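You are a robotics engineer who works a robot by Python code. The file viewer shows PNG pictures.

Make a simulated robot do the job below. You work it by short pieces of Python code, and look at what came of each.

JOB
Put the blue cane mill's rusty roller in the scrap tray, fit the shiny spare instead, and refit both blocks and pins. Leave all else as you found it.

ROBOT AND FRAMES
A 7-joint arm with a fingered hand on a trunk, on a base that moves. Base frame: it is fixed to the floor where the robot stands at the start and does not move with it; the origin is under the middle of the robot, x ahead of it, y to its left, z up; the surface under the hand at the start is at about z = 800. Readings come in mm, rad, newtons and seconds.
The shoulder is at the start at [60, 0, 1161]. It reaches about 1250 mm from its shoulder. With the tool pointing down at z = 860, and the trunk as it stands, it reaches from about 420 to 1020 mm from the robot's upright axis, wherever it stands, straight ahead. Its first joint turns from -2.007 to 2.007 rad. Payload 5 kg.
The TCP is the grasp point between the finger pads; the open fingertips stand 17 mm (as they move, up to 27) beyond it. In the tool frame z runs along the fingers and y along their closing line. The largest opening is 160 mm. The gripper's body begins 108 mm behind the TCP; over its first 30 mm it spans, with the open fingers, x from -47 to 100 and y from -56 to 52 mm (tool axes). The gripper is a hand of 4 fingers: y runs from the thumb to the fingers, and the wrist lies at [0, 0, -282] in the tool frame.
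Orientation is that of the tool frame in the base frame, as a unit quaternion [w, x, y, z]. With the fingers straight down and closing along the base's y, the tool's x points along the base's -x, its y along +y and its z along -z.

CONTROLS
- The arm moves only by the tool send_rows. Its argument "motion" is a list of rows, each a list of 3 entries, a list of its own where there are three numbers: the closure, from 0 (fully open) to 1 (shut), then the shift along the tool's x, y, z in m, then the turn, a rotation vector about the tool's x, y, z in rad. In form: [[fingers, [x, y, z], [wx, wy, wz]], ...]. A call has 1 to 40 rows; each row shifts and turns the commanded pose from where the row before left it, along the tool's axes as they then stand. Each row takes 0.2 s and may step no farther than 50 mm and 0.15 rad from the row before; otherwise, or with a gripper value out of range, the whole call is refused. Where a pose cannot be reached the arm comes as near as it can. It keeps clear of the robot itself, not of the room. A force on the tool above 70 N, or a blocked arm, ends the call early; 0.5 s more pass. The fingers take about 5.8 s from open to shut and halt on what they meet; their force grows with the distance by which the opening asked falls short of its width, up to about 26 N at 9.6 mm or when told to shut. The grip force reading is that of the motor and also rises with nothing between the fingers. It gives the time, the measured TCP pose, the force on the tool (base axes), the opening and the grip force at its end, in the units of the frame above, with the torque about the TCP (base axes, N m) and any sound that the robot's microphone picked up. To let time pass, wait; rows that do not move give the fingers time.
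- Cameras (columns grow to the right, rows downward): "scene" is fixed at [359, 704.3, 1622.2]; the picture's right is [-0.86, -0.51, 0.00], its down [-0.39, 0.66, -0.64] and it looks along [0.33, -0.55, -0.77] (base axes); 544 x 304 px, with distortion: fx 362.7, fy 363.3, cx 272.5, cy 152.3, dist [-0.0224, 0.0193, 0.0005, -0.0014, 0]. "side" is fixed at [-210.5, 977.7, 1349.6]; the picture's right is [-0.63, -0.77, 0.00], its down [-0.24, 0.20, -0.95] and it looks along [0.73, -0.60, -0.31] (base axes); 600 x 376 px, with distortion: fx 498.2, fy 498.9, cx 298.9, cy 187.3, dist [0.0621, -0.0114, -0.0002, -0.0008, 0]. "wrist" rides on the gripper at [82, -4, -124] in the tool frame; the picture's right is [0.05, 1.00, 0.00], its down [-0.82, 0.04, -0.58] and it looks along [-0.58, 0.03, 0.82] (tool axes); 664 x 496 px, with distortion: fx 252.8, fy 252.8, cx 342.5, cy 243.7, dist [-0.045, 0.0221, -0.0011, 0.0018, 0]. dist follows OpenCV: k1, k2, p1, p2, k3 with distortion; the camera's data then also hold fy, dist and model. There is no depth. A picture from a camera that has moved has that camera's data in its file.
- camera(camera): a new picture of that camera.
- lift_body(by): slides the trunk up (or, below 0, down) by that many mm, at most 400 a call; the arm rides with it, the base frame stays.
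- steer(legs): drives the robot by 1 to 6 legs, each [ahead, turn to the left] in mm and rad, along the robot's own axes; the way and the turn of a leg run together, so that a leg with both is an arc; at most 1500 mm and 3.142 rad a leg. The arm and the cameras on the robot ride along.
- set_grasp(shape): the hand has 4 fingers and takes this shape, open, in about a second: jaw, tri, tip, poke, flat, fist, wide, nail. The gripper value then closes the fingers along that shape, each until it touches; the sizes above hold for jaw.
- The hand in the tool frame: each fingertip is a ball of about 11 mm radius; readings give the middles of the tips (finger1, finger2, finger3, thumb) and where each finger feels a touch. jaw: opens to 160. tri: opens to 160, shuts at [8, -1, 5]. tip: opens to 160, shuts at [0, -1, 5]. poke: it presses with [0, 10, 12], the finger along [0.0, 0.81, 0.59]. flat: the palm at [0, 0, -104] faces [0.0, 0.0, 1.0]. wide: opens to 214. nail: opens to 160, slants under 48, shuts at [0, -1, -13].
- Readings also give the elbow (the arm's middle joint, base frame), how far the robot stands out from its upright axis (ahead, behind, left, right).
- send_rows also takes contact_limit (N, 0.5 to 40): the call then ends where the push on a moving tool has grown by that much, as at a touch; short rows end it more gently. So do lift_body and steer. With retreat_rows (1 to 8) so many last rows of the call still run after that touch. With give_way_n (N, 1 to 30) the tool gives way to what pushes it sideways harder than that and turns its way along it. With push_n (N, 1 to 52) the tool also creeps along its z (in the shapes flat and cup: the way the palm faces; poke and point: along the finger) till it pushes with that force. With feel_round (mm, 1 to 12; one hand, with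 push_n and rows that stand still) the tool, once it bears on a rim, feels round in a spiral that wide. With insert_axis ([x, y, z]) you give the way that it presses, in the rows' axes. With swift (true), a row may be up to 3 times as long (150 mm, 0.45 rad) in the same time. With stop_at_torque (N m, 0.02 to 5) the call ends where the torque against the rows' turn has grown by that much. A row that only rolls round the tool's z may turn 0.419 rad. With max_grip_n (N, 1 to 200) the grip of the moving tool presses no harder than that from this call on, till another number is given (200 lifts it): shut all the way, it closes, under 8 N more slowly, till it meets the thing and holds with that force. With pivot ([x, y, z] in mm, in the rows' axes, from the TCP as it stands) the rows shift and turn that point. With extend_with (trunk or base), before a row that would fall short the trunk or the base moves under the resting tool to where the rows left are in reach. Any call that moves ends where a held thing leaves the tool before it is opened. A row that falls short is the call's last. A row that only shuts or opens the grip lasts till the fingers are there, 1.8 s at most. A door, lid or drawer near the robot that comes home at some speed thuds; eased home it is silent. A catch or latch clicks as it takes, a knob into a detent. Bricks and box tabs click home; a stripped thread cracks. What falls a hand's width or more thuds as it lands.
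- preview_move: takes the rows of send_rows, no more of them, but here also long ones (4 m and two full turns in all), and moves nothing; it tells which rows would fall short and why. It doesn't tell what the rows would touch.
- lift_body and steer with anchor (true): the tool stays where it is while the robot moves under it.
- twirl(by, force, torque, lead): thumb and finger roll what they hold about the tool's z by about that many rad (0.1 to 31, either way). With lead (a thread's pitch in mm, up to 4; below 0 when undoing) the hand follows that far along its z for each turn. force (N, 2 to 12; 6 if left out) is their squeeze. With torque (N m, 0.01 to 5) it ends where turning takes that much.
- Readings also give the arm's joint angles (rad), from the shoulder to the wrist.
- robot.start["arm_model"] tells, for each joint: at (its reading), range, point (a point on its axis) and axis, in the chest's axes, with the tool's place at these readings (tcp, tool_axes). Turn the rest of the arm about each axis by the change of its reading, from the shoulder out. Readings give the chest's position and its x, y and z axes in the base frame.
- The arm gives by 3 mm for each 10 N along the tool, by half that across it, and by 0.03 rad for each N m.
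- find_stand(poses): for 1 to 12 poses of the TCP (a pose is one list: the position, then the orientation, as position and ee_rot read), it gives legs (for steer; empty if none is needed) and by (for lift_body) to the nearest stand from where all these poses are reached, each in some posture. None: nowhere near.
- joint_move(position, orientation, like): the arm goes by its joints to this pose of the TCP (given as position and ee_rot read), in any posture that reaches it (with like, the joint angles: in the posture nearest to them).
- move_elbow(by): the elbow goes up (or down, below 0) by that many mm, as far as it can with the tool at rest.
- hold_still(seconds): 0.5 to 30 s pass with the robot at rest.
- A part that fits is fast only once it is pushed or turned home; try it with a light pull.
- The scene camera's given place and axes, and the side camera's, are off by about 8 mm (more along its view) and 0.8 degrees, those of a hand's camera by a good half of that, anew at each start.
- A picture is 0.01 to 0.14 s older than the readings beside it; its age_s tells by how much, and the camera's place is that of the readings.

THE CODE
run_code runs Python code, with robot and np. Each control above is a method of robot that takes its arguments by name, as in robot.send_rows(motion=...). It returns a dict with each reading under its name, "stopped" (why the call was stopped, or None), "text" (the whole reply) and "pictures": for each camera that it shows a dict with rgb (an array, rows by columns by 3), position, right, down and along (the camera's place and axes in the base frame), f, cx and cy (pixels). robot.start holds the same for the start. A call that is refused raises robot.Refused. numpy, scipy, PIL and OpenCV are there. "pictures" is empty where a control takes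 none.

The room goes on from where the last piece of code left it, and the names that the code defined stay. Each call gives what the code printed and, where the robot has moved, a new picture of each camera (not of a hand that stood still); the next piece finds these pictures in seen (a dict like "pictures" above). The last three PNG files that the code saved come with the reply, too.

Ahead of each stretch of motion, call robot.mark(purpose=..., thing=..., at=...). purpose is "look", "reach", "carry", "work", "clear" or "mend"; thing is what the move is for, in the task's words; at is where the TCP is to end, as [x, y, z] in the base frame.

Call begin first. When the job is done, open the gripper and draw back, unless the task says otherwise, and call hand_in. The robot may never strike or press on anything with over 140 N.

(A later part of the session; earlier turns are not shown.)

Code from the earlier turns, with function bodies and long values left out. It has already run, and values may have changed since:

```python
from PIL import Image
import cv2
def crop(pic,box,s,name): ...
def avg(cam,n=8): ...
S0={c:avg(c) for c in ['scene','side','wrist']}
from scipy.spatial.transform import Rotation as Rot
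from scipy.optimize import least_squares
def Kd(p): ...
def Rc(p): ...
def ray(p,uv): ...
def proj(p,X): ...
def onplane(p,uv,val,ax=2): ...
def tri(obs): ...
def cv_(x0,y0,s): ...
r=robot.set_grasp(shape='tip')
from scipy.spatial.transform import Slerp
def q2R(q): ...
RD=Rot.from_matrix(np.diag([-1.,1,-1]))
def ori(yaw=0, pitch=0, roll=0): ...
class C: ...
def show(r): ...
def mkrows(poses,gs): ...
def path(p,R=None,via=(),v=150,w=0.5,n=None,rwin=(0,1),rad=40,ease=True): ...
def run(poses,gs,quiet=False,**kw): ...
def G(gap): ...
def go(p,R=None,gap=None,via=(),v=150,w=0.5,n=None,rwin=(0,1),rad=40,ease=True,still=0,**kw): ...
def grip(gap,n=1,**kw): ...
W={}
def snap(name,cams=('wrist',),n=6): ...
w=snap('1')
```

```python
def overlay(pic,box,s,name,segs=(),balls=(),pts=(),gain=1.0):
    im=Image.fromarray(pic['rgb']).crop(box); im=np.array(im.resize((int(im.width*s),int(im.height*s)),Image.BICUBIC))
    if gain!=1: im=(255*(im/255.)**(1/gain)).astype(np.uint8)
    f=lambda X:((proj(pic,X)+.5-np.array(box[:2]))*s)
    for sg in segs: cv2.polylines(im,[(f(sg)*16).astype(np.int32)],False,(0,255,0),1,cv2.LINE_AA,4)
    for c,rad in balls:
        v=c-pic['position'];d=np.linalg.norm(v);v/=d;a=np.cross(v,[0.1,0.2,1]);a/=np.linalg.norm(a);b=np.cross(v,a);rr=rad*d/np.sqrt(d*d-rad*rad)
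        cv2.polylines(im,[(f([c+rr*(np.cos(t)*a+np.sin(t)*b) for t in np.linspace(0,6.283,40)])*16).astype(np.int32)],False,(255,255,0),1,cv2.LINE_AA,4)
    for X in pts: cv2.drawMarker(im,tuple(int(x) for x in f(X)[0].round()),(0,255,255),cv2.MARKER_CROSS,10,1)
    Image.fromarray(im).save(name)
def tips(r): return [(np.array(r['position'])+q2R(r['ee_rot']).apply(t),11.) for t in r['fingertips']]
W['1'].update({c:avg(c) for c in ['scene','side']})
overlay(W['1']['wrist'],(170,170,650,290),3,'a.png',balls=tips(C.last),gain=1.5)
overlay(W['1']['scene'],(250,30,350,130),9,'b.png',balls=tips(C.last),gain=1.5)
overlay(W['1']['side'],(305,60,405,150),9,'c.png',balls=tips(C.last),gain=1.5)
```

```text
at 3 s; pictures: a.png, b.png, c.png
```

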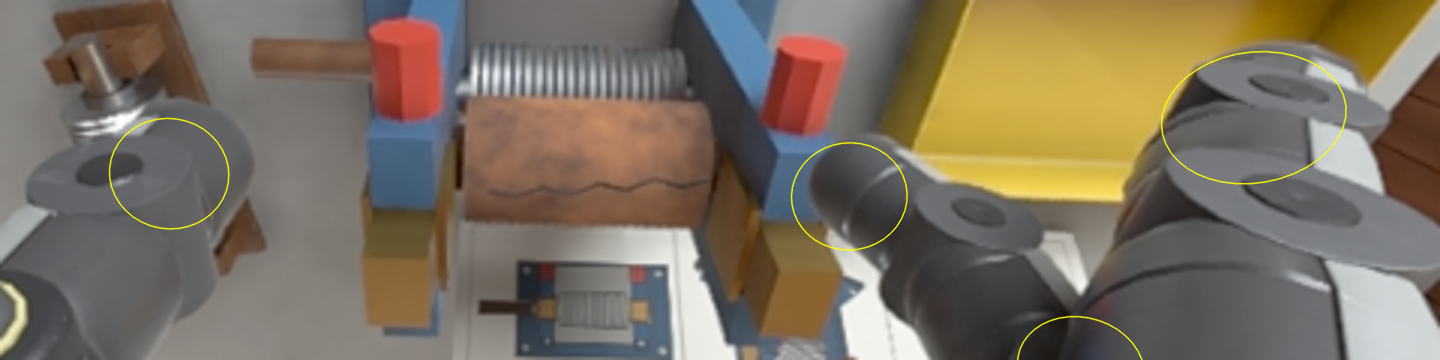

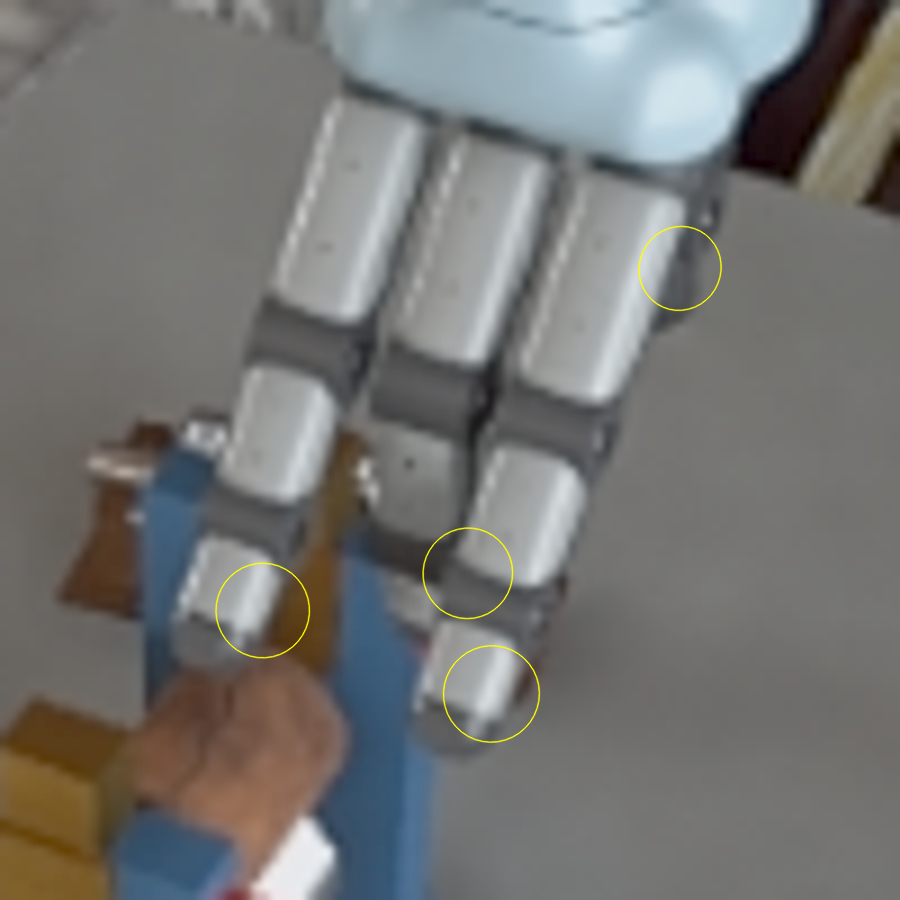

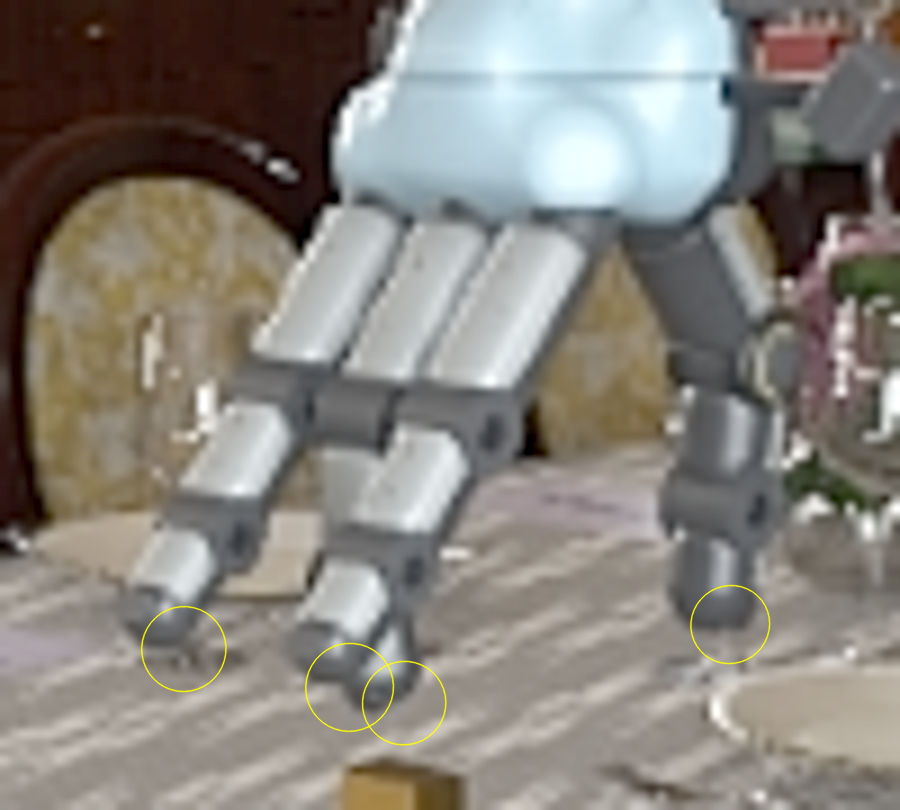

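```python
par=dict(x=709,y=112,yaw=3,P=69,t=11,D=47,H=1000,s=16,ta=15,tb=10,Ht=1030,Hp=980,Lh=30,ba=57,bb=100,zb=818,oL=0,oR=0)
def mill(q,a,b,z):
    c,s=np.cos(np.radians(q['yaw'])),np.sin(np.radians(q['yaw'])); return np.array([q['x']+c*a-s*b,q['y']+s*a+c*b,z])
def feat(q,n):
    k,S=n[0],(1 if n[1]=='L' else -1)
    if k=='p': return mill(q,-q['D']-q['Lh'],S*q['P'],q['Hp'])
    if k=='b': return mill(q,q['ba']*(1 if n[2]=='F' else -1),S*q['bb'],q['zb'])
    io=1 if n[3]=='o' else -1
    if k=='c': return mill(q,{'N':-q['D'],'S':-q['s'],'T':q['s'],'F':q['D']}[n[2]],S*(q['P']+io*q['t']),q['H'])
    if k=='t': return mill(q,q['ta']*(1 if n[2]=='F' else -1),S*(q['P']+io*q['tb']),q['Ht'])
OB=[]
def add(view,cam,cvt,**kw):
    for k,v in kw.items(): OB.append((view,cam,k,cvt(*v)))
add('1','wrist',cv_(275,165,10),cRNo=(175,508),cRNi=(393,518),cRSo=(192,743),cRSi=(398,748),cRFo=(226,1169),cRFi=(411,1171),tRNo=(158,906),tRNi=(376,910),tRFo=(177,1137),tRFi=(383,1140),pR=(300,156))
add('1','wrist',cv_(395,170,10),cLNi=(345,513),cLSi=(293,735),cLFi=(172,1148),tLNi=(350,903),tLNo=(558,905),tLFi=(285,1122),tLFo=(484,1123),pL=(459,161))
add('1','wrist',cv_(220,90,4),bRN=(311,239),bLN=(821,261))
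add('0','wrist',cv_(400,125,6),cRNo=(459,463),cRSo=(423,587),cLNi=(1160,459),cLNo=(1273,459),pR=(510,281),pL=(1208,276),bRN=(129,136),bLN=(817,134),bRF=(68,509))
add('0','scene',cv_(220,65,9),cLNo=(462,578),cLNi=(503,527),cLFo=(171,466),cLFi=(212,420),cLSo=(386,548),cRNi=(688,262),cRNo=(720,222),cRFi=(413,172),tLFo=(264,428),tLFi=(305,382),tLNo=(367,462),tLNi=(405,415),tRFi=(503,130),tRFo=(540,90),tRNi=(598,160),tRNo=(631,119),bLN=(481,1069),bLF=(129,915),bRN=(753,625))
add('0','side',cv_(270,130,8),cLNo=(415,314),cLNi=(468,299),cLFo=(222,258),cRNi=(715,232),cRNo=(759,220),cRFi=(516,179),tLFo=(286,194),tLNo=(351,208),tLNi=(399,196),tRFi=(584,123),tRNi=(650,135),tRNo=(693,125),bLN=(403,900),bLF=(147,789),bRN=(810,733),pL=(510,394),pR=(803,309))
add('1','wrist',cv_(170,170,3),f1=(866,186),f3=(183,163))
add('1','side',cv_(305,60,9),f2=(160,604),f0=(332,640),f1=(378,666),f3=(715,588))
add('1','scene',cv_(250,30,9),f2=(218,622),f0=(462,708))
CAL={c:np.zeros(6) for c in ['wrist','scene','side']}
def corr(p,cam,cal=None):
    d=(cal or CAL)[cam]; M=Rc(p); q=dict(p); q['position']=np.array(p['position'])+M.T@d[:3]
    M2=Rot.from_rotvec(np.radians(d[3:])).as_matrix()@M; q['right'],q['down'],q['along']=M2; return q
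def fit(verbose=True):
    global par,CAL
    keys=list(par)
    def un(x): return dict(zip(keys,x[:len(keys)])),{c:x[len(keys)+6*i:len(keys)+6*i+6] for i,c in enumerate(['wrist','scene','side'])}
    def res(x):
        q,cal=un(x);out=[];cache={}
        for v,c,k,uv in OB:
            if (v,c) not in cache: cache[v,c]=corr(W[v][c],c,cal)
            X=tips(W[v]['r'])[int(k[1])][0] if k[0]=='f' else feat(q,k)
            out.append((proj(cache[v,c],X)[0]-uv)/0.5)
        out+= [cal['wrist']/np.r_[[3]*3,[.35]*3],cal['scene']/np.r_[6,6,10,[.6]*3],cal['side']/np.r_[6,6,10,[.6]*3],[q['oL'],q['oR']]]
        return np.concatenate(out)
    s=least_squares(res,np.r_[list(par.values()),CAL['wrist'],CAL['scene'],CAL['side']],loss='soft_l1',f_scale=2)
    par,CAL=un(s.x); sdv=np.sqrt(np.diag(np.linalg.inv(s.jac.T@s.jac)))
    print({k:(round(float(v),1),round(float(e),1)) for (k,v),e in zip(par.items(),sdv)});print(CAL)
    e=s.fun[:2*len(OB)].reshape(-1,2)*.5; print('rms',np.sqrt((e**2).mean()))
    for o,x in zip(OB,e):
        if np.abs(x).max()>0.8: print(o[:3],x)
fit()
```

```text
{'x': (705.3, 0.6), 'y': (108.6, 0.3), 'yaw': (3.4, 0.1), 'P': (68.5, 0.2), 't': (10.8, 0.2), 'D': (44.1, 0.3), 'H': (999.5, 0.7), 's': (16.9, 0.4), 'ta': (14.8, 0.2), 'tb': (10.6, 0.2), 'Ht': (1025.4, 0.6), 'Hp': (977.8, 0.8), 'Lh': (28.7, 0.4), 'ba': (60.0, 0.4), 'bb': (99.6, 0.4), 'zb': (817.2, 1.4), 'oL': (0.0, 1.0), 'oR': (-0.0, 1.0)}
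{'wrist': array([-3.4 ,  2.65,  1.31, -0.25, -0.07, -0.01]), 'scene': array([ 3.17, -1.86, 19.35, -0.32, -0.5 ,  0.15]), 'side': array([ 3.9 ,  2.84, 14.34,  0.34, -0.13, -0.05])}
rms 0.288545621273651
('0', 'scene', 'cLSo') [-1.23 -0.72]
('1', 'side', 'f3') [-0.11 -0.81]
at 3 s; pictures: none, as the robot has not moved
```

```python
def tomill(X,q=None):
    q=q or par; c,s=np.cos(np.radians(q['yaw'])),np.sin(np.radians(q['yaw'])); d=np.array(X,float)-[q['x'],q['y'],0]; return np.array([c*d[0]+s*d[1],-s*d[0]+c*d[1],d[2]])
M=lambda a,b,z:mill(par,a,b,z)
ps=corr(W['0']['scene'],'scene');cc=cv_(220,65,9)
for S,uv in((1,cc(166,495)),(-1,cc(401,202))):
    s=least_squares(lambda a:proj(ps,M(a[0],S*par['P'],par['Hp']))[0]-uv,[50.]);print('pin tip a',s.x,s.fun)
PIN=np.array([0,-1,5.])
Rp=ori(par['yaw'],0,22.5)
tg=M(-60,par['P'],par['Hp'])-Rp.apply(PIN)
robot.mark(purpose="reach",thing="left pin",at=tg.tolist())
go(tg,Rp,gap=46,via=[tg-Rp.apply([-4,0,55])],n=16,rwin=(0,.7))
w=snap('2'); overlay(corr(w,'wrist'),(260,170,430,350),6,'a.png',balls=tips(C.last),pts=[feat(par,k) for k in ['pL','cLNo','cLNi','tLNo','tLNi','tLFo','tLFi']],gain=1.3)
```

```text
pin tip a [53.17] [ 0.31 -0.82]
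pin tip a [53.27] [ 0.09 -0.27]
t 6.9 pos [641.2, 172.4, 983.1] cmd [641.38 172.34 982.78] yaw/roll/-pitch [ 3.11 22.15  0.21] F [0.0, -0.3, -0.6] T [-0.01, 0.0, 0.02] gap 45.4 gf 0.0 stop None
    fingertips: [[30.7, 124.0, -15.0], [-0.2, 32.7, 5.9], [-30.1, 123.6, -15.6], [0.3, -36.3, 3.6]]
    joint angles: [0.387, 0.574, 0.627, 1.988, 0.103, 0.635, -1.557]
    joints allow a turn about the tool's z of: [5.236, -2.443]
at 7 s; pictures: scene, wrist, side, a.png
```

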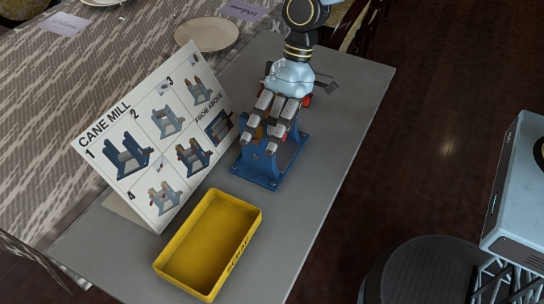

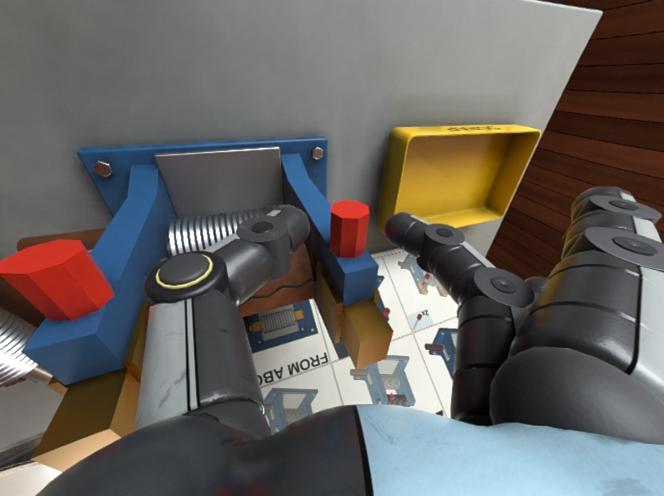

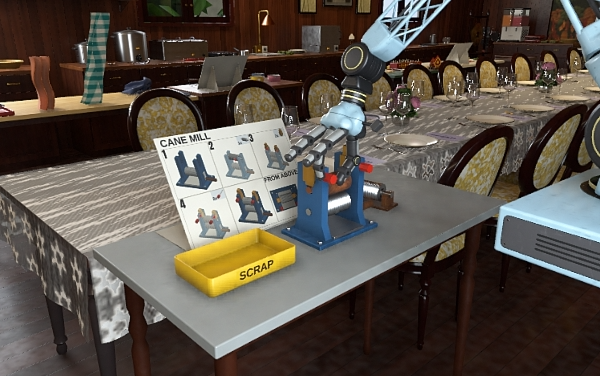

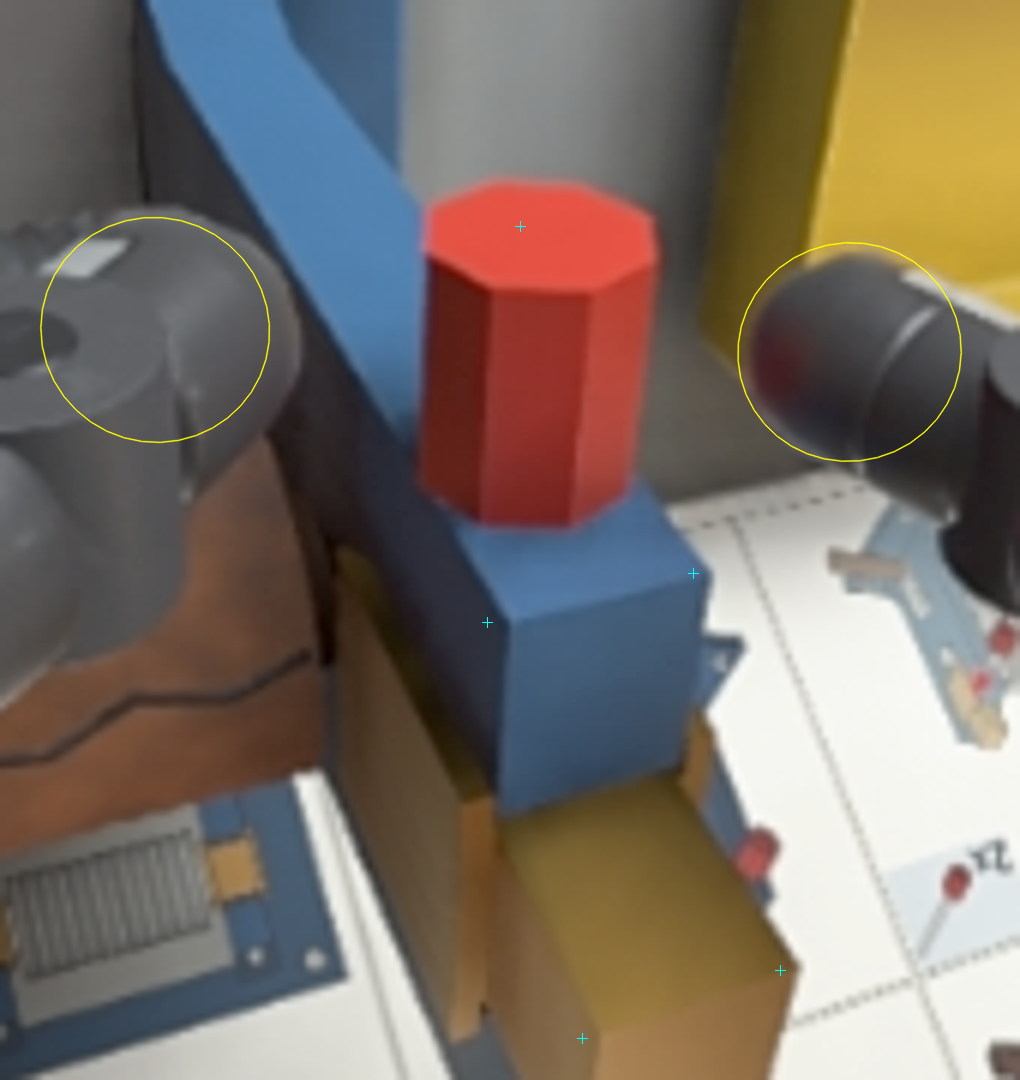

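```python
w=W['2']['wrist']
crop(w,(0,220,180,480),5,'a.png');crop(w,(300,280,410,390),8,'b.png');crop(w,(70,125,340,185),5,'c.png')
```

```text
at 7 s; pictures: a.png, b.png, c.png
```

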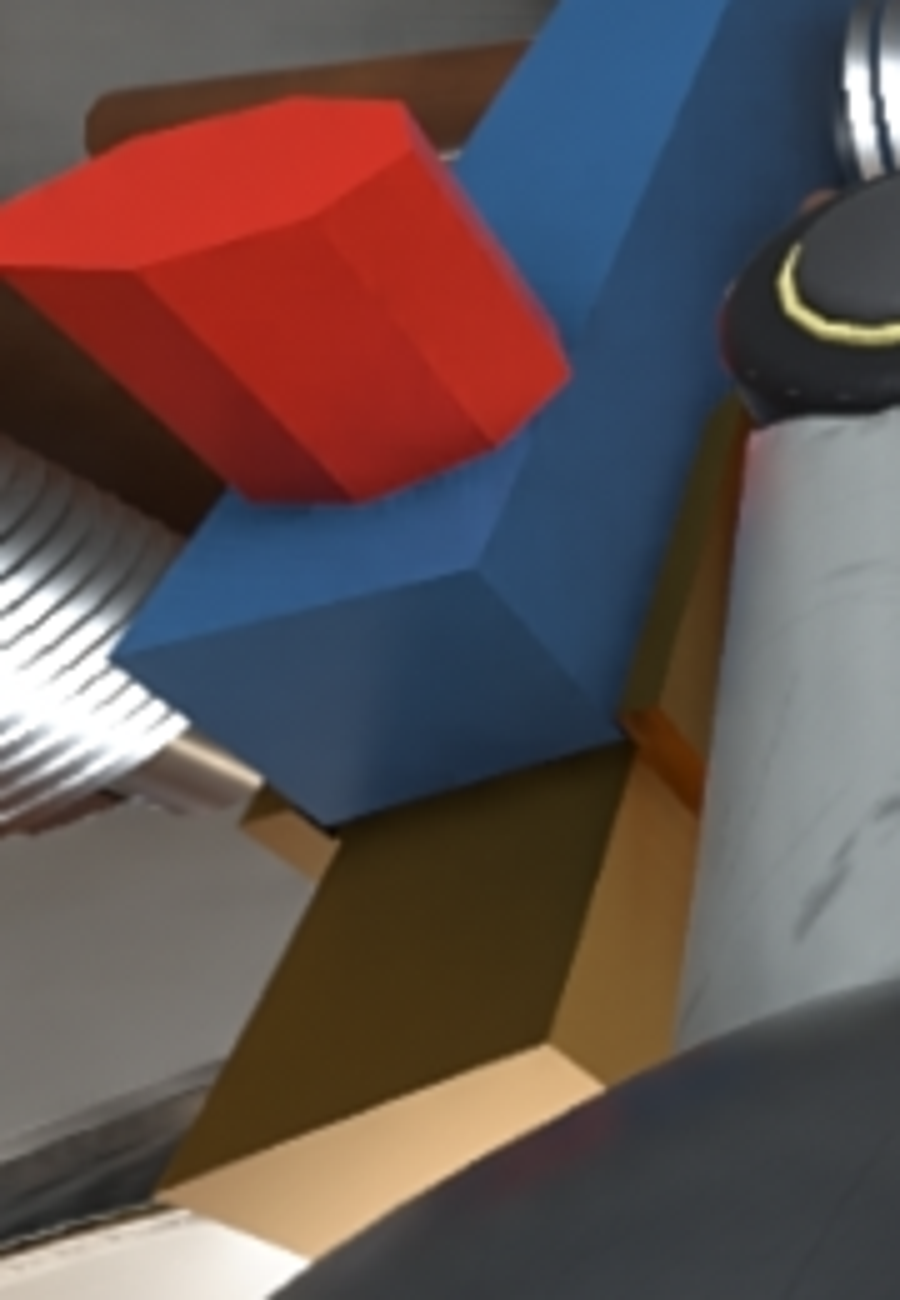

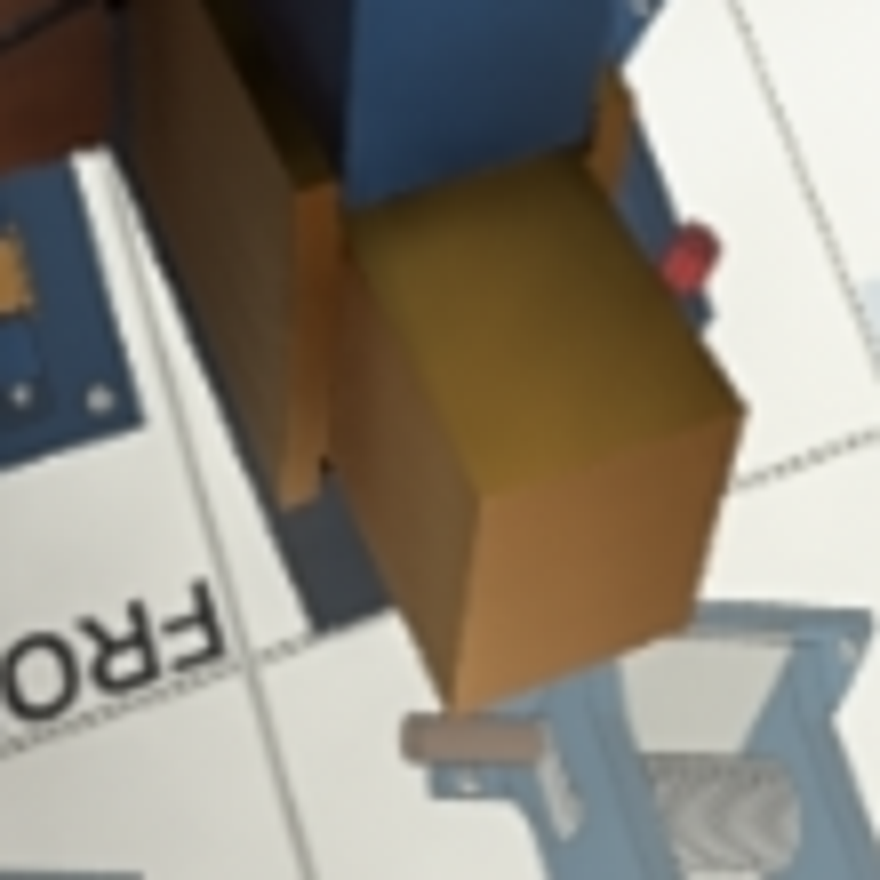

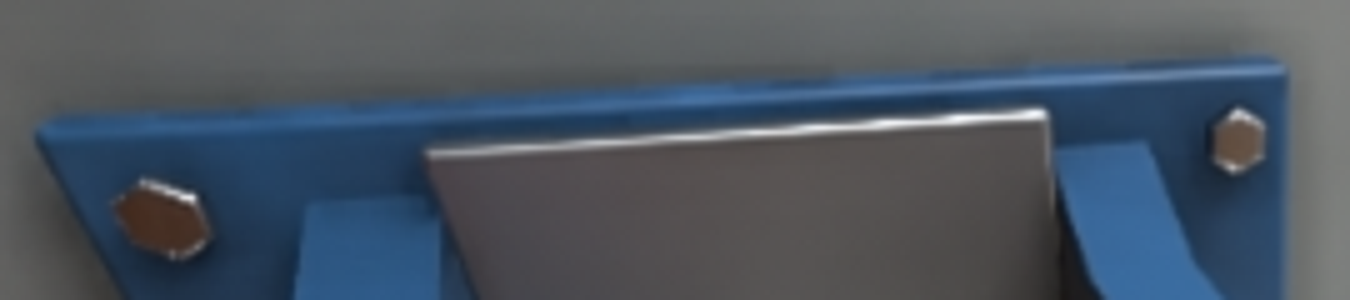

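```python
add('2','wrist',cv_(0,220,5),cRNo=(110,657),cRNi=(477,568),cRSo=(331,826),cRSi=(629,737),tRNo=(156,1197),tRNi=(547,1043))
add('2','wrist',cv_(300,280,8),tLNi=(482,496),tLNo=(748,407),tLFi=(451,716),tLFo=(692,625),cLFi=(316,634),cLSi=(343,208),cLSo=(585,141))
add('2','wrist',cv_(70,125,5),bRN=(160,220),bLN=(1239,142))
add('2','wrist',cv_(260,170,6),cLNi=(510,622),cLNo=(712,572),pL=(540,235),f1=(854,352),f3=(172,330))
def fit(verbose=True):
    global par,CAL,DV
    keys=list(par); views=sorted({o[0] for o in OB if o[1]=='wrist'}); nk=len(keys)
    def un(x): return dict(zip(keys,x[:nk])),{c:x[nk+6*i:nk+6*i+6] for i,c in enumerate(['wrist','scene','side'])},{v:x[nk+18+6*i:nk+24+6*i] for i,v in enumerate(views)}
    def res(x):
        q,cal,dv=un(x);out=[];cache={}
        for v,c,k,uv in OB:
            key=(v,c,k[0]=='f')
            if key not in cache:
                p=corr(W[v][c],c,cal)
                if c=='wrist' and k[0]!='f': p=shiftcam(p,W[v]['r'],dv[v])
                cache[key]=p
            X=tips(W[v]['r'])[int(k[1])][0] if k[0]=='f' else feat(q,k)
            out.append((proj(cache[key],X)[0]-uv)/(1.0 if k[0]=='f' else 0.5))
        out+= [cal['wrist']/np.r_[[3]*3,[.35]*3],cal['scene']/np.r_[6,6,14,[.6]*3],cal['side']/np.r_[6,6,14,[.6]*3],[q['oL'],q['oR']]]+[dv[v]/np.r_[[.5]*3,[.15]*3] for v in views]
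        return np.concatenate(out)
    s=least_squares(res,np.r_[list(par.values()),CAL['wrist'],CAL['scene'],CAL['side'],np.zeros(6*len(views))],loss='soft_l1',f_scale=2)
    par,CAL,DV=un(s.x); sdv=np.sqrt(np.diag(np.linalg.inv(s.jac.T@s.jac)))
    print({k:(round(float(v),1),round(float(e),1)) for (k,v),e in zip(par.items(),sdv)});print(CAL);print(DV)
    e=s.fun[:2*len(OB)].reshape(-1,2)*.5; print('rms',np.sqrt((e**2).mean()))
    for o,x in zip(OB,e):
        if np.abs(x).max()>0.8: print(o[:3],x)
def shiftcam(p,r,d):
    q=dict(p);R=Rot.from_rotvec(np.radians(d[3:]));t=np.array(r['position'])
    q['position']=t+d[:3]+R.apply(p['position']-t)
    for k in('right','down','along'): q[k]=R.apply(np.array(p[k]))
    return q
fit()
def pinch(r=None):
    r=r or C.last; return tomill(np.array(r['position'])+q2R(r['ee_rot']).apply([0,-1.2,5]))
print(pinch(),DV['2'])
```

```text
{'x': (706.7, 0.7), 'y': (109.4, 0.6), 'yaw': (3.3, 0.2), 'P': (69.1, 0.2), 't': (10.9, 0.1), 'D': (44.7, 0.2), 'H': (998.8, 0.8), 's': (17.0, 0.2), 'ta': (14.9, 0.2), 'tb': (10.9, 0.1), 'Ht': (1025.1, 0.8), 'Hp': (976.9, 0.9), 'Lh': (28.7, 0.3), 'ba': (60.3, 0.4), 'bb': (100.6, 0.4), 'zb': (815.2, 1.4), 'oL': (-0.0, 1.0), 'oR': (0.0, 1.0)}
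{'wrist': array([-4.1 ,  2.4 , -0.42, -0.12, -0.07, -0.18]), 'scene': array([ 2.32, -1.99, 10.8 , -0.22, -0.44,  0.09]), 'side': array([ 2.42,  4.1 ,  5.94,  0.31, -0.1 , -0.2 ])}
{'0': array([ 0.01, -0.18, -0.1 , -0.11,  0.07, -0.03]), '1': array([ 0.27,  0.73,  0.05,  0.15, -0.01,  0.08]), '2': array([-0.51, -0.62,  0.17,  0.03,  0.03, -0.1 ])}
rms 0.26138158587744287
('0', 'scene', 'cLSo') [-1.36 -0.63]
('1', 'wrist', 'f3') [1.19 0.18]
[-61.86  67.44 978.02] [-0.51 -0.62  0.17  0.03  0.03 -0.1 ]
at 7 s; pictures: none, as the robot has not moved
```

```python
A=lambda a=0,b=0,z=0: M(a,b,z)-M(0,0,0)
go(C.p+A(1.5,2,-1.2),gap=0,n=3,still=5,max_grip_n=20)
w=snap('3'); crop(w,(260,170,430,350),6,'a.png'); print(pinch())
```

```text
t 9.9 pos [643.4, 174.6, 982.4] cmd [642.77 174.42 981.58] yaw/roll/-pitch [ 3.11 22.15  0.21] F [-2.3, -1.4, 0.6] T [0.01, 0.0, -0.01] gap 19.0 gf 20.3 stop None
    mean force: [-2.28, -1.46, 0.05]
    fingertips: [[29.8, 98.9, 2.8], [-0.4, 18.5, 6.0], [-30.1, 98.8, 3.2], [0.8, -20.7, 2.7]]
    touch: [-, [0.3, 11.0, 4.8], -, [-0.5, -10.7, 3.5]]
    joint angles: [0.382, 0.578, 0.625, 1.983, 0.101, 0.635, -1.552]
    joints allow a turn about the tool's z of: [5.236, -2.443]
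[-59.54  69.52 977.32]
at 10 s; pictures: scene, wrist, side, a.png
```

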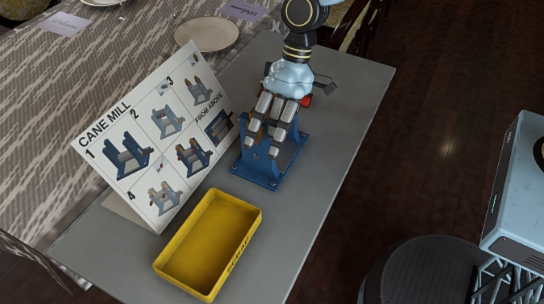

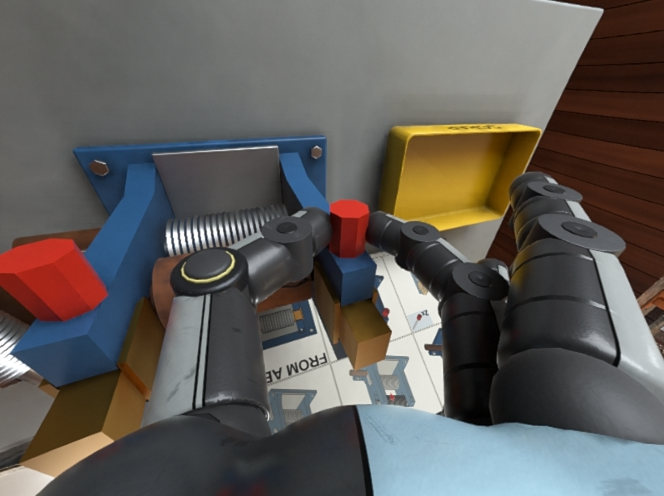

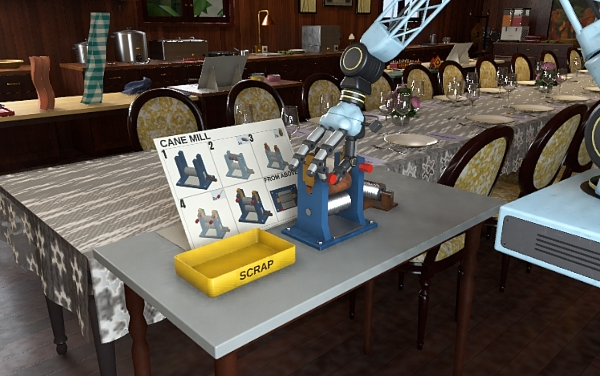

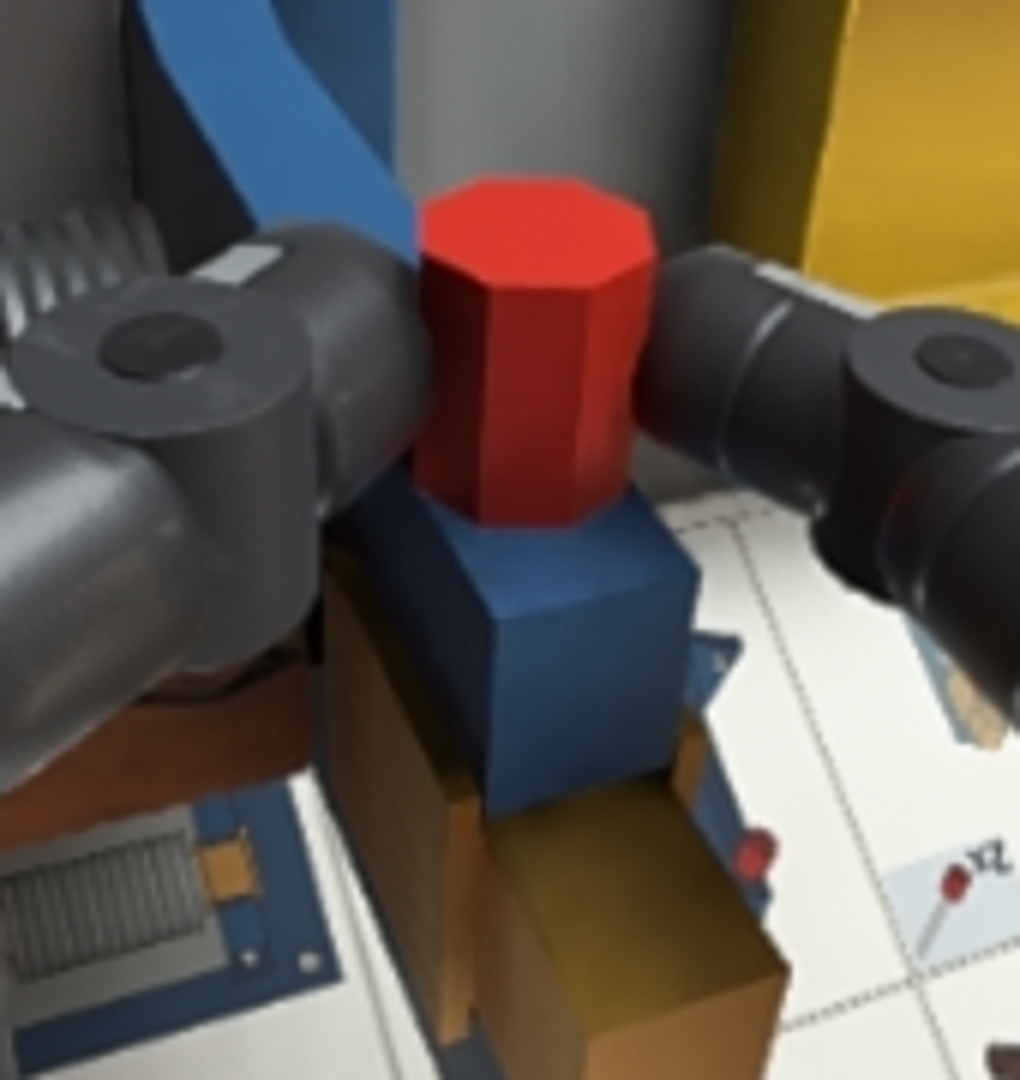

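```python
ps=corr(W['0']['scene'],'scene')
for S,uv in((1,cc(166,495)),(-1,cc(401,202))):
    s=least_squares(lambda a:proj(ps,M(a[0],S*par['P'],par['Hp']))[0]-uv,[50.]);print('pin tip a',s.x,s.fun)
homeL=(C.p.copy(),C.R)
tg=C.p+A(-70,-0.5,0)
robot.mark(purpose="work",thing="left pin",at=tg.tolist())
go(tg,v=35,contact_limit=18)
w=snap('4',('wrist','scene','side')); crop(w,(280,180,420,380),6,'a.png'); print(pinch())
crop(W['4']['side']['rgb'],(280,120,400,220),9,'b.png')
```

```text
pin tip a [53.69] [ 0.29 -0.77]
pin tip a [54.05] [ 0.09 -0.27]
t 13.6 pos [573.3, 169.7, 980.9] cmd [572.91 169.94 981.58] yaw/roll/-pitch [ 3.16 22.15 -0.03] F [-0.2, -0.4, -0.6] T [-0.05, -0.01, -0.03] gap 19.0 gf 20.2 stop None
    fingertips: [[29.8, 98.9, 2.8], [-0.4, 18.5, 6.0], [-30.1, 98.8, 3.2], [0.8, -20.7, 2.7]]
    touch: [-, [0.6, 10.9, 5.0], -, [0.5, -10.8, 4.2]]
    joint angles: [0.459, 0.492, 0.691, 2.162, 0.152, 0.55, -1.588]
    joints allow a turn about the tool's z of: [5.236, -2.618]
[-129.78   68.61  975.82]
at 14 s; pictures: scene, wrist, side, a.png, b.png
```

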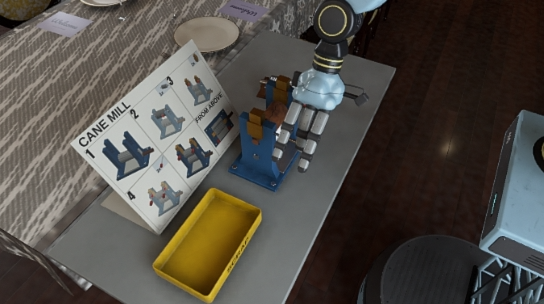

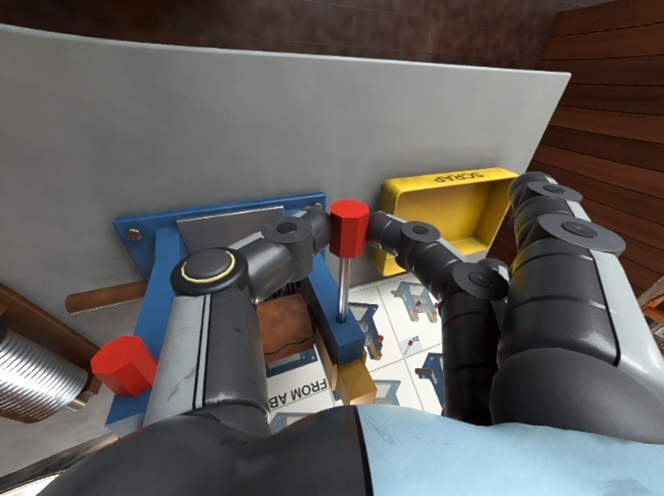

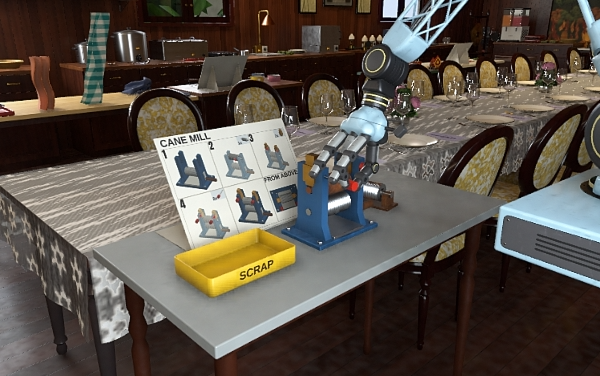

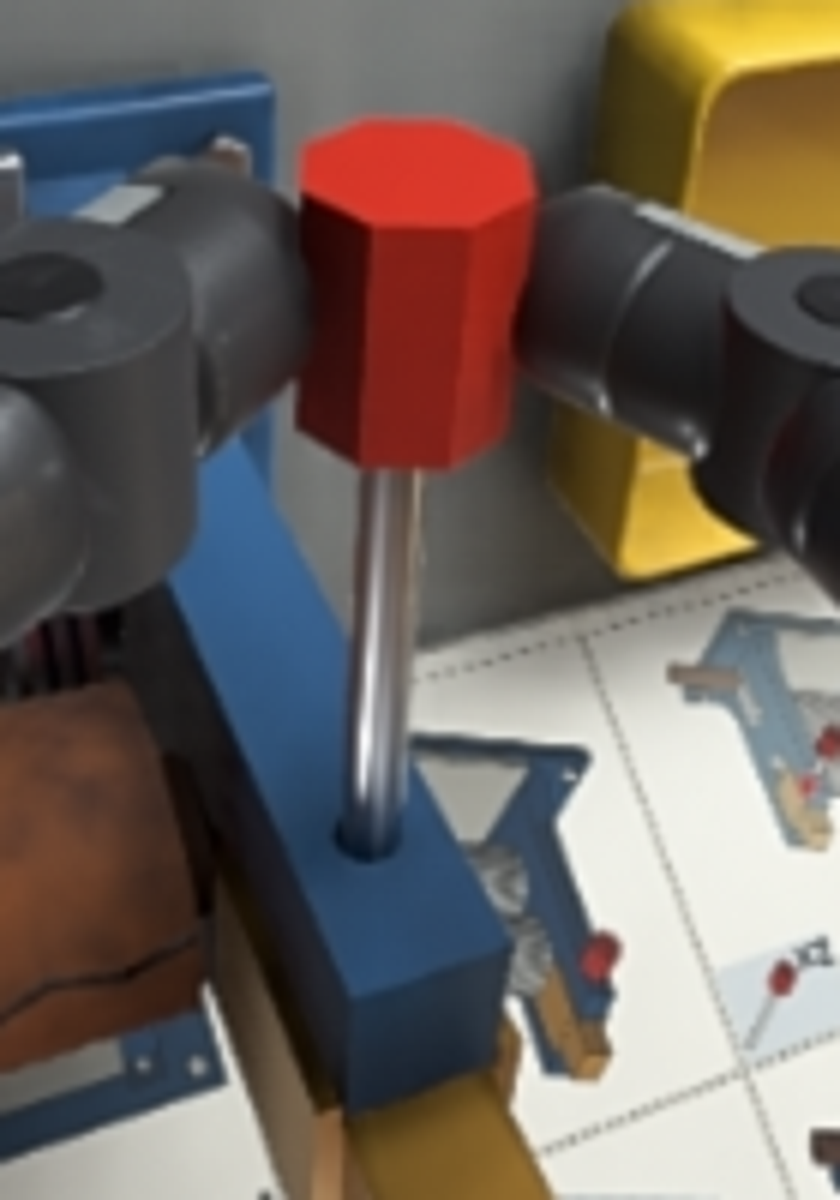

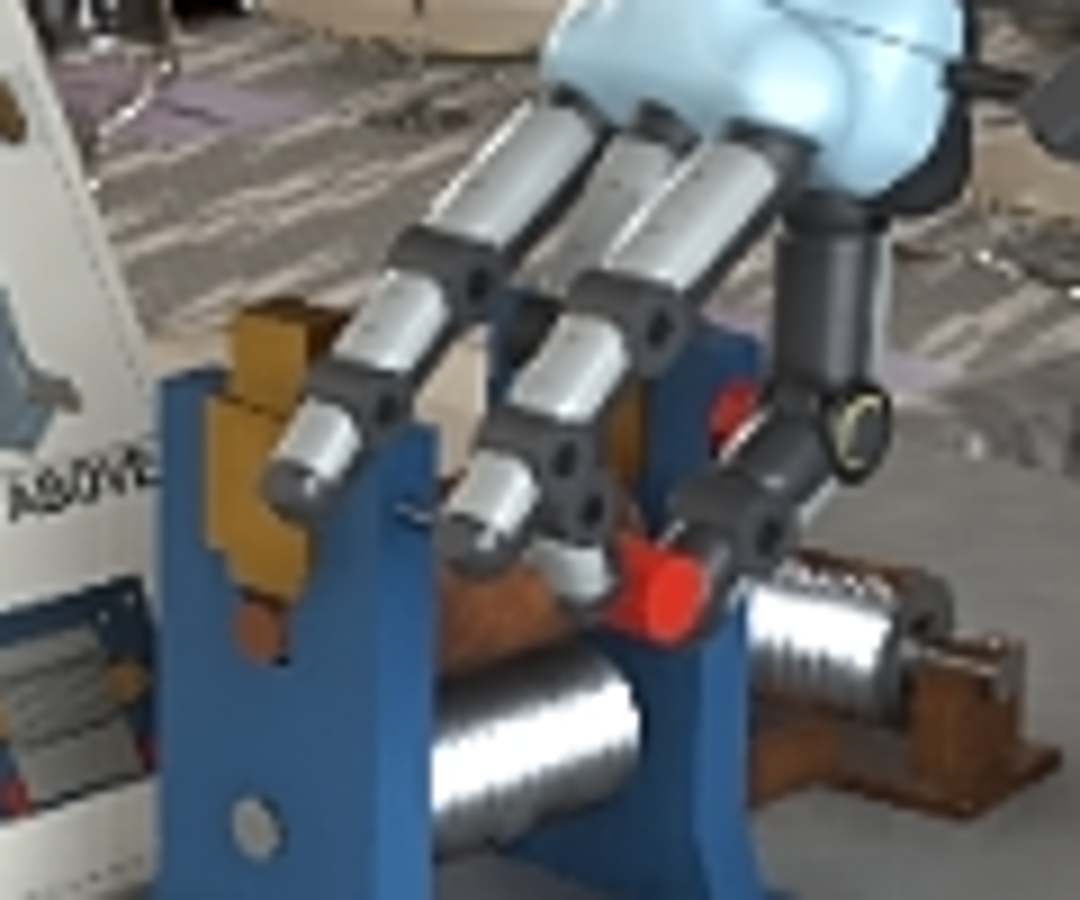

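```python
w=snap('4b',n=12); wc=corr(w,'wrist')
circ=lambda a,b,z,r:[M(a,b+r*np.cos(t),z+r*np.sin(t)) for t in np.linspace(0,6.283,30)]
overlay(wc,(320,295,370,355),18,'a.png',gain=1.8)
overlay(wc,(320,295,370,355),18,'b.png',segs=[circ(-par['D'],par['P'],par['Hp'],4.5)],pts=[feat(par,k) for k in ['cLNo','cLNi']],gain=1.8)
crop(S0['scene'],(228,75,288,135),16,'c.png')
```

```text
at 14 s; pictures: a.png, b.png, c.png
```

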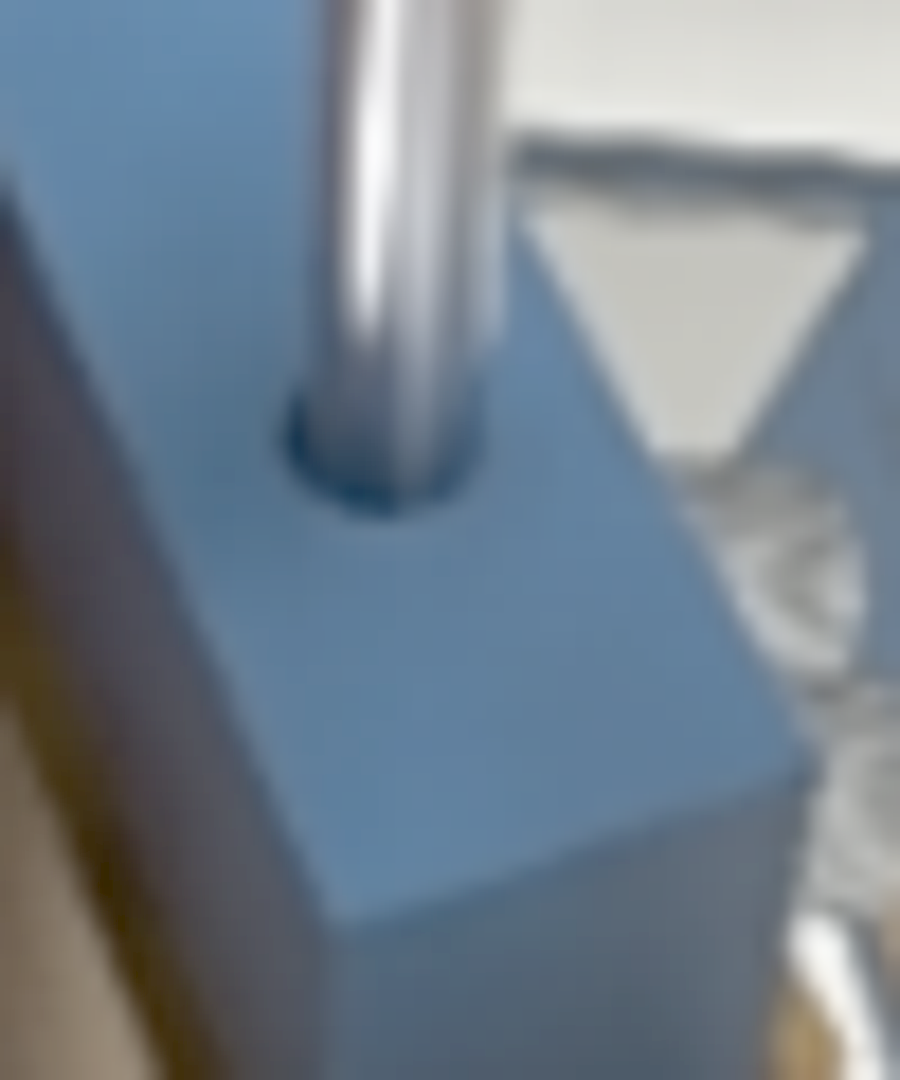

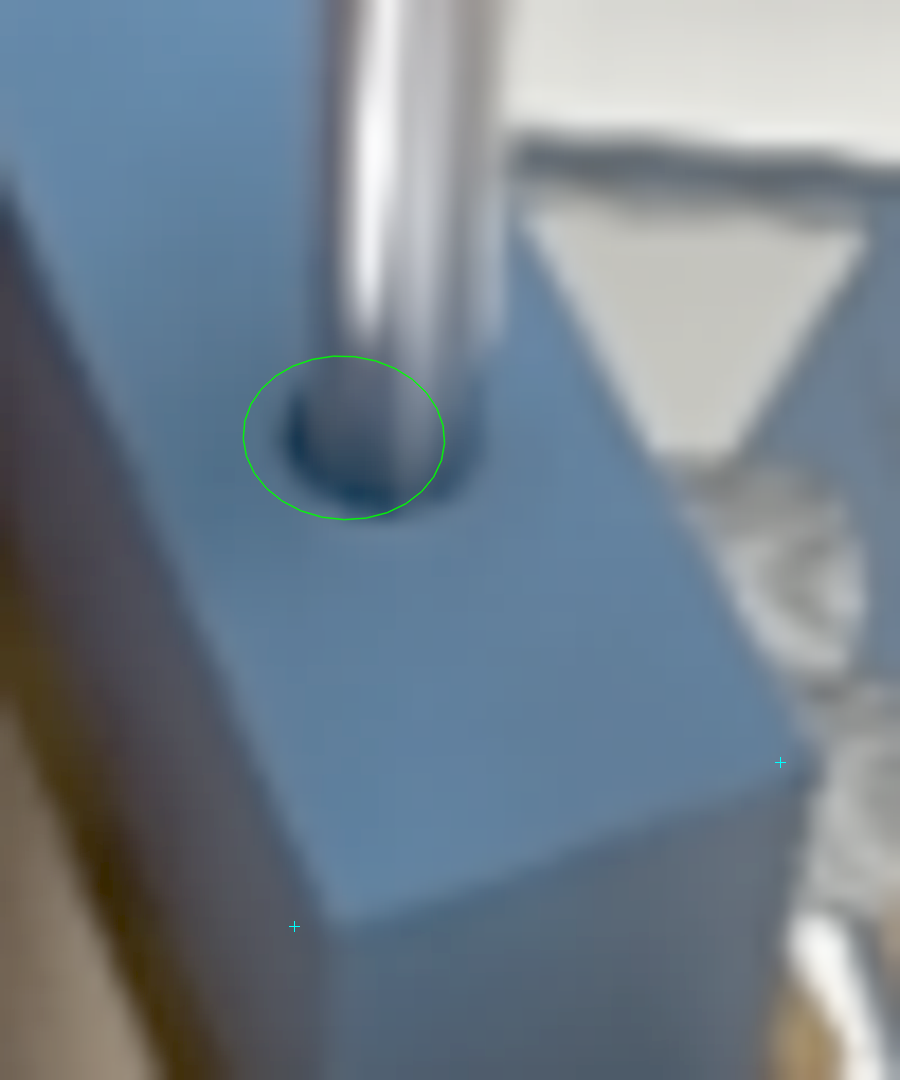

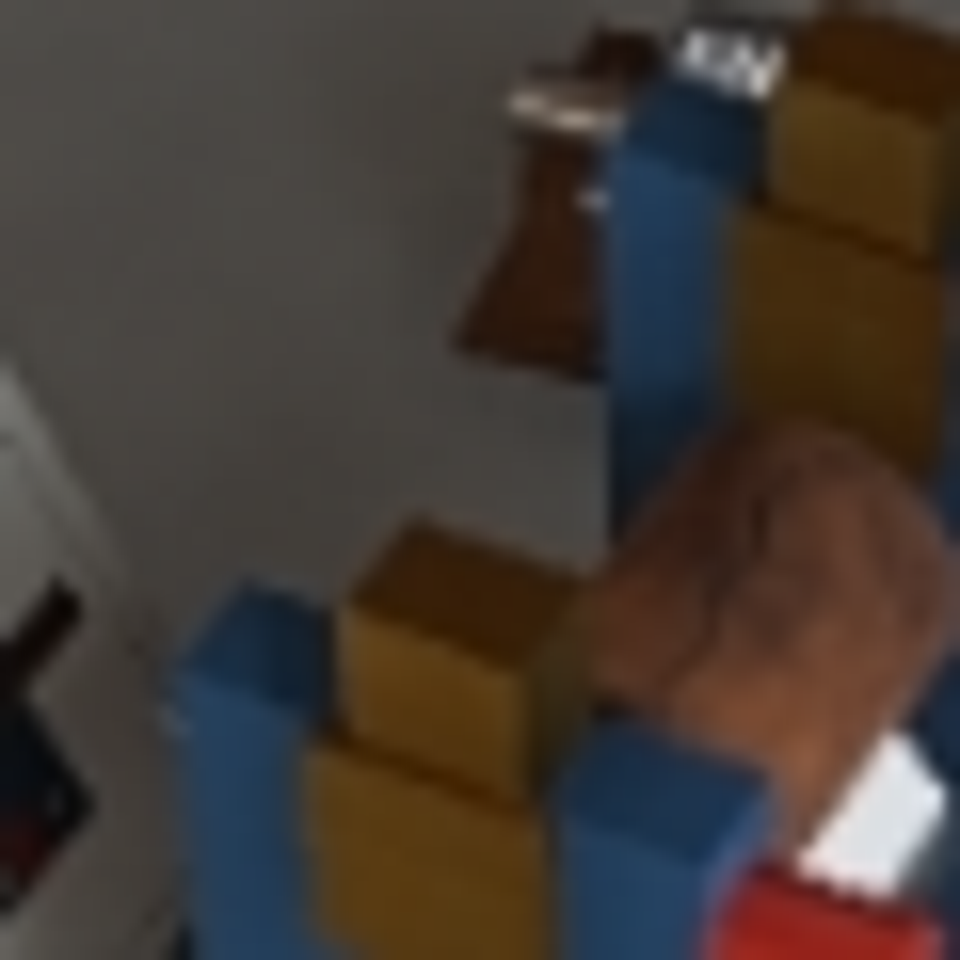

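```python
go(C.p+A(-5,0,-3),n=3,still=3,contact_limit=8)
w=snap('5'); crop(w,(280,180,420,380),5,'a.png'); print(pinch())
```

```text
t 14.9 pos [569.5, 168.0, 978.8] cmd [567.92 169.66 978.58] yaw/roll/-pitch [ 3.26 22.26  0.06] F [0.2, -0.1, -0.7] T [0.03, -0.03, 0.01] gap 19.0 gf 20.4 stop None
    mean force: [-0.06, 0.28, 0.25]
    fingertips: [[29.8, 98.9, 2.8], [-0.4, 18.5, 6.0], [-30.1, 98.8, 3.2], [0.8, -20.7, 2.7]]
    touch: [-, [-0.1, 11.6, 5.0], -, [0.1, -11.1, 3.6]]
    joint angles: [0.464, 0.492, 0.695, 2.173, 0.154, 0.539, -1.593]
    joints allow a turn about the tool's z of: [5.236, -2.618]
[-133.68   67.14  973.72]
at 15 s; pictures: scene, wrist, side, a.png
```

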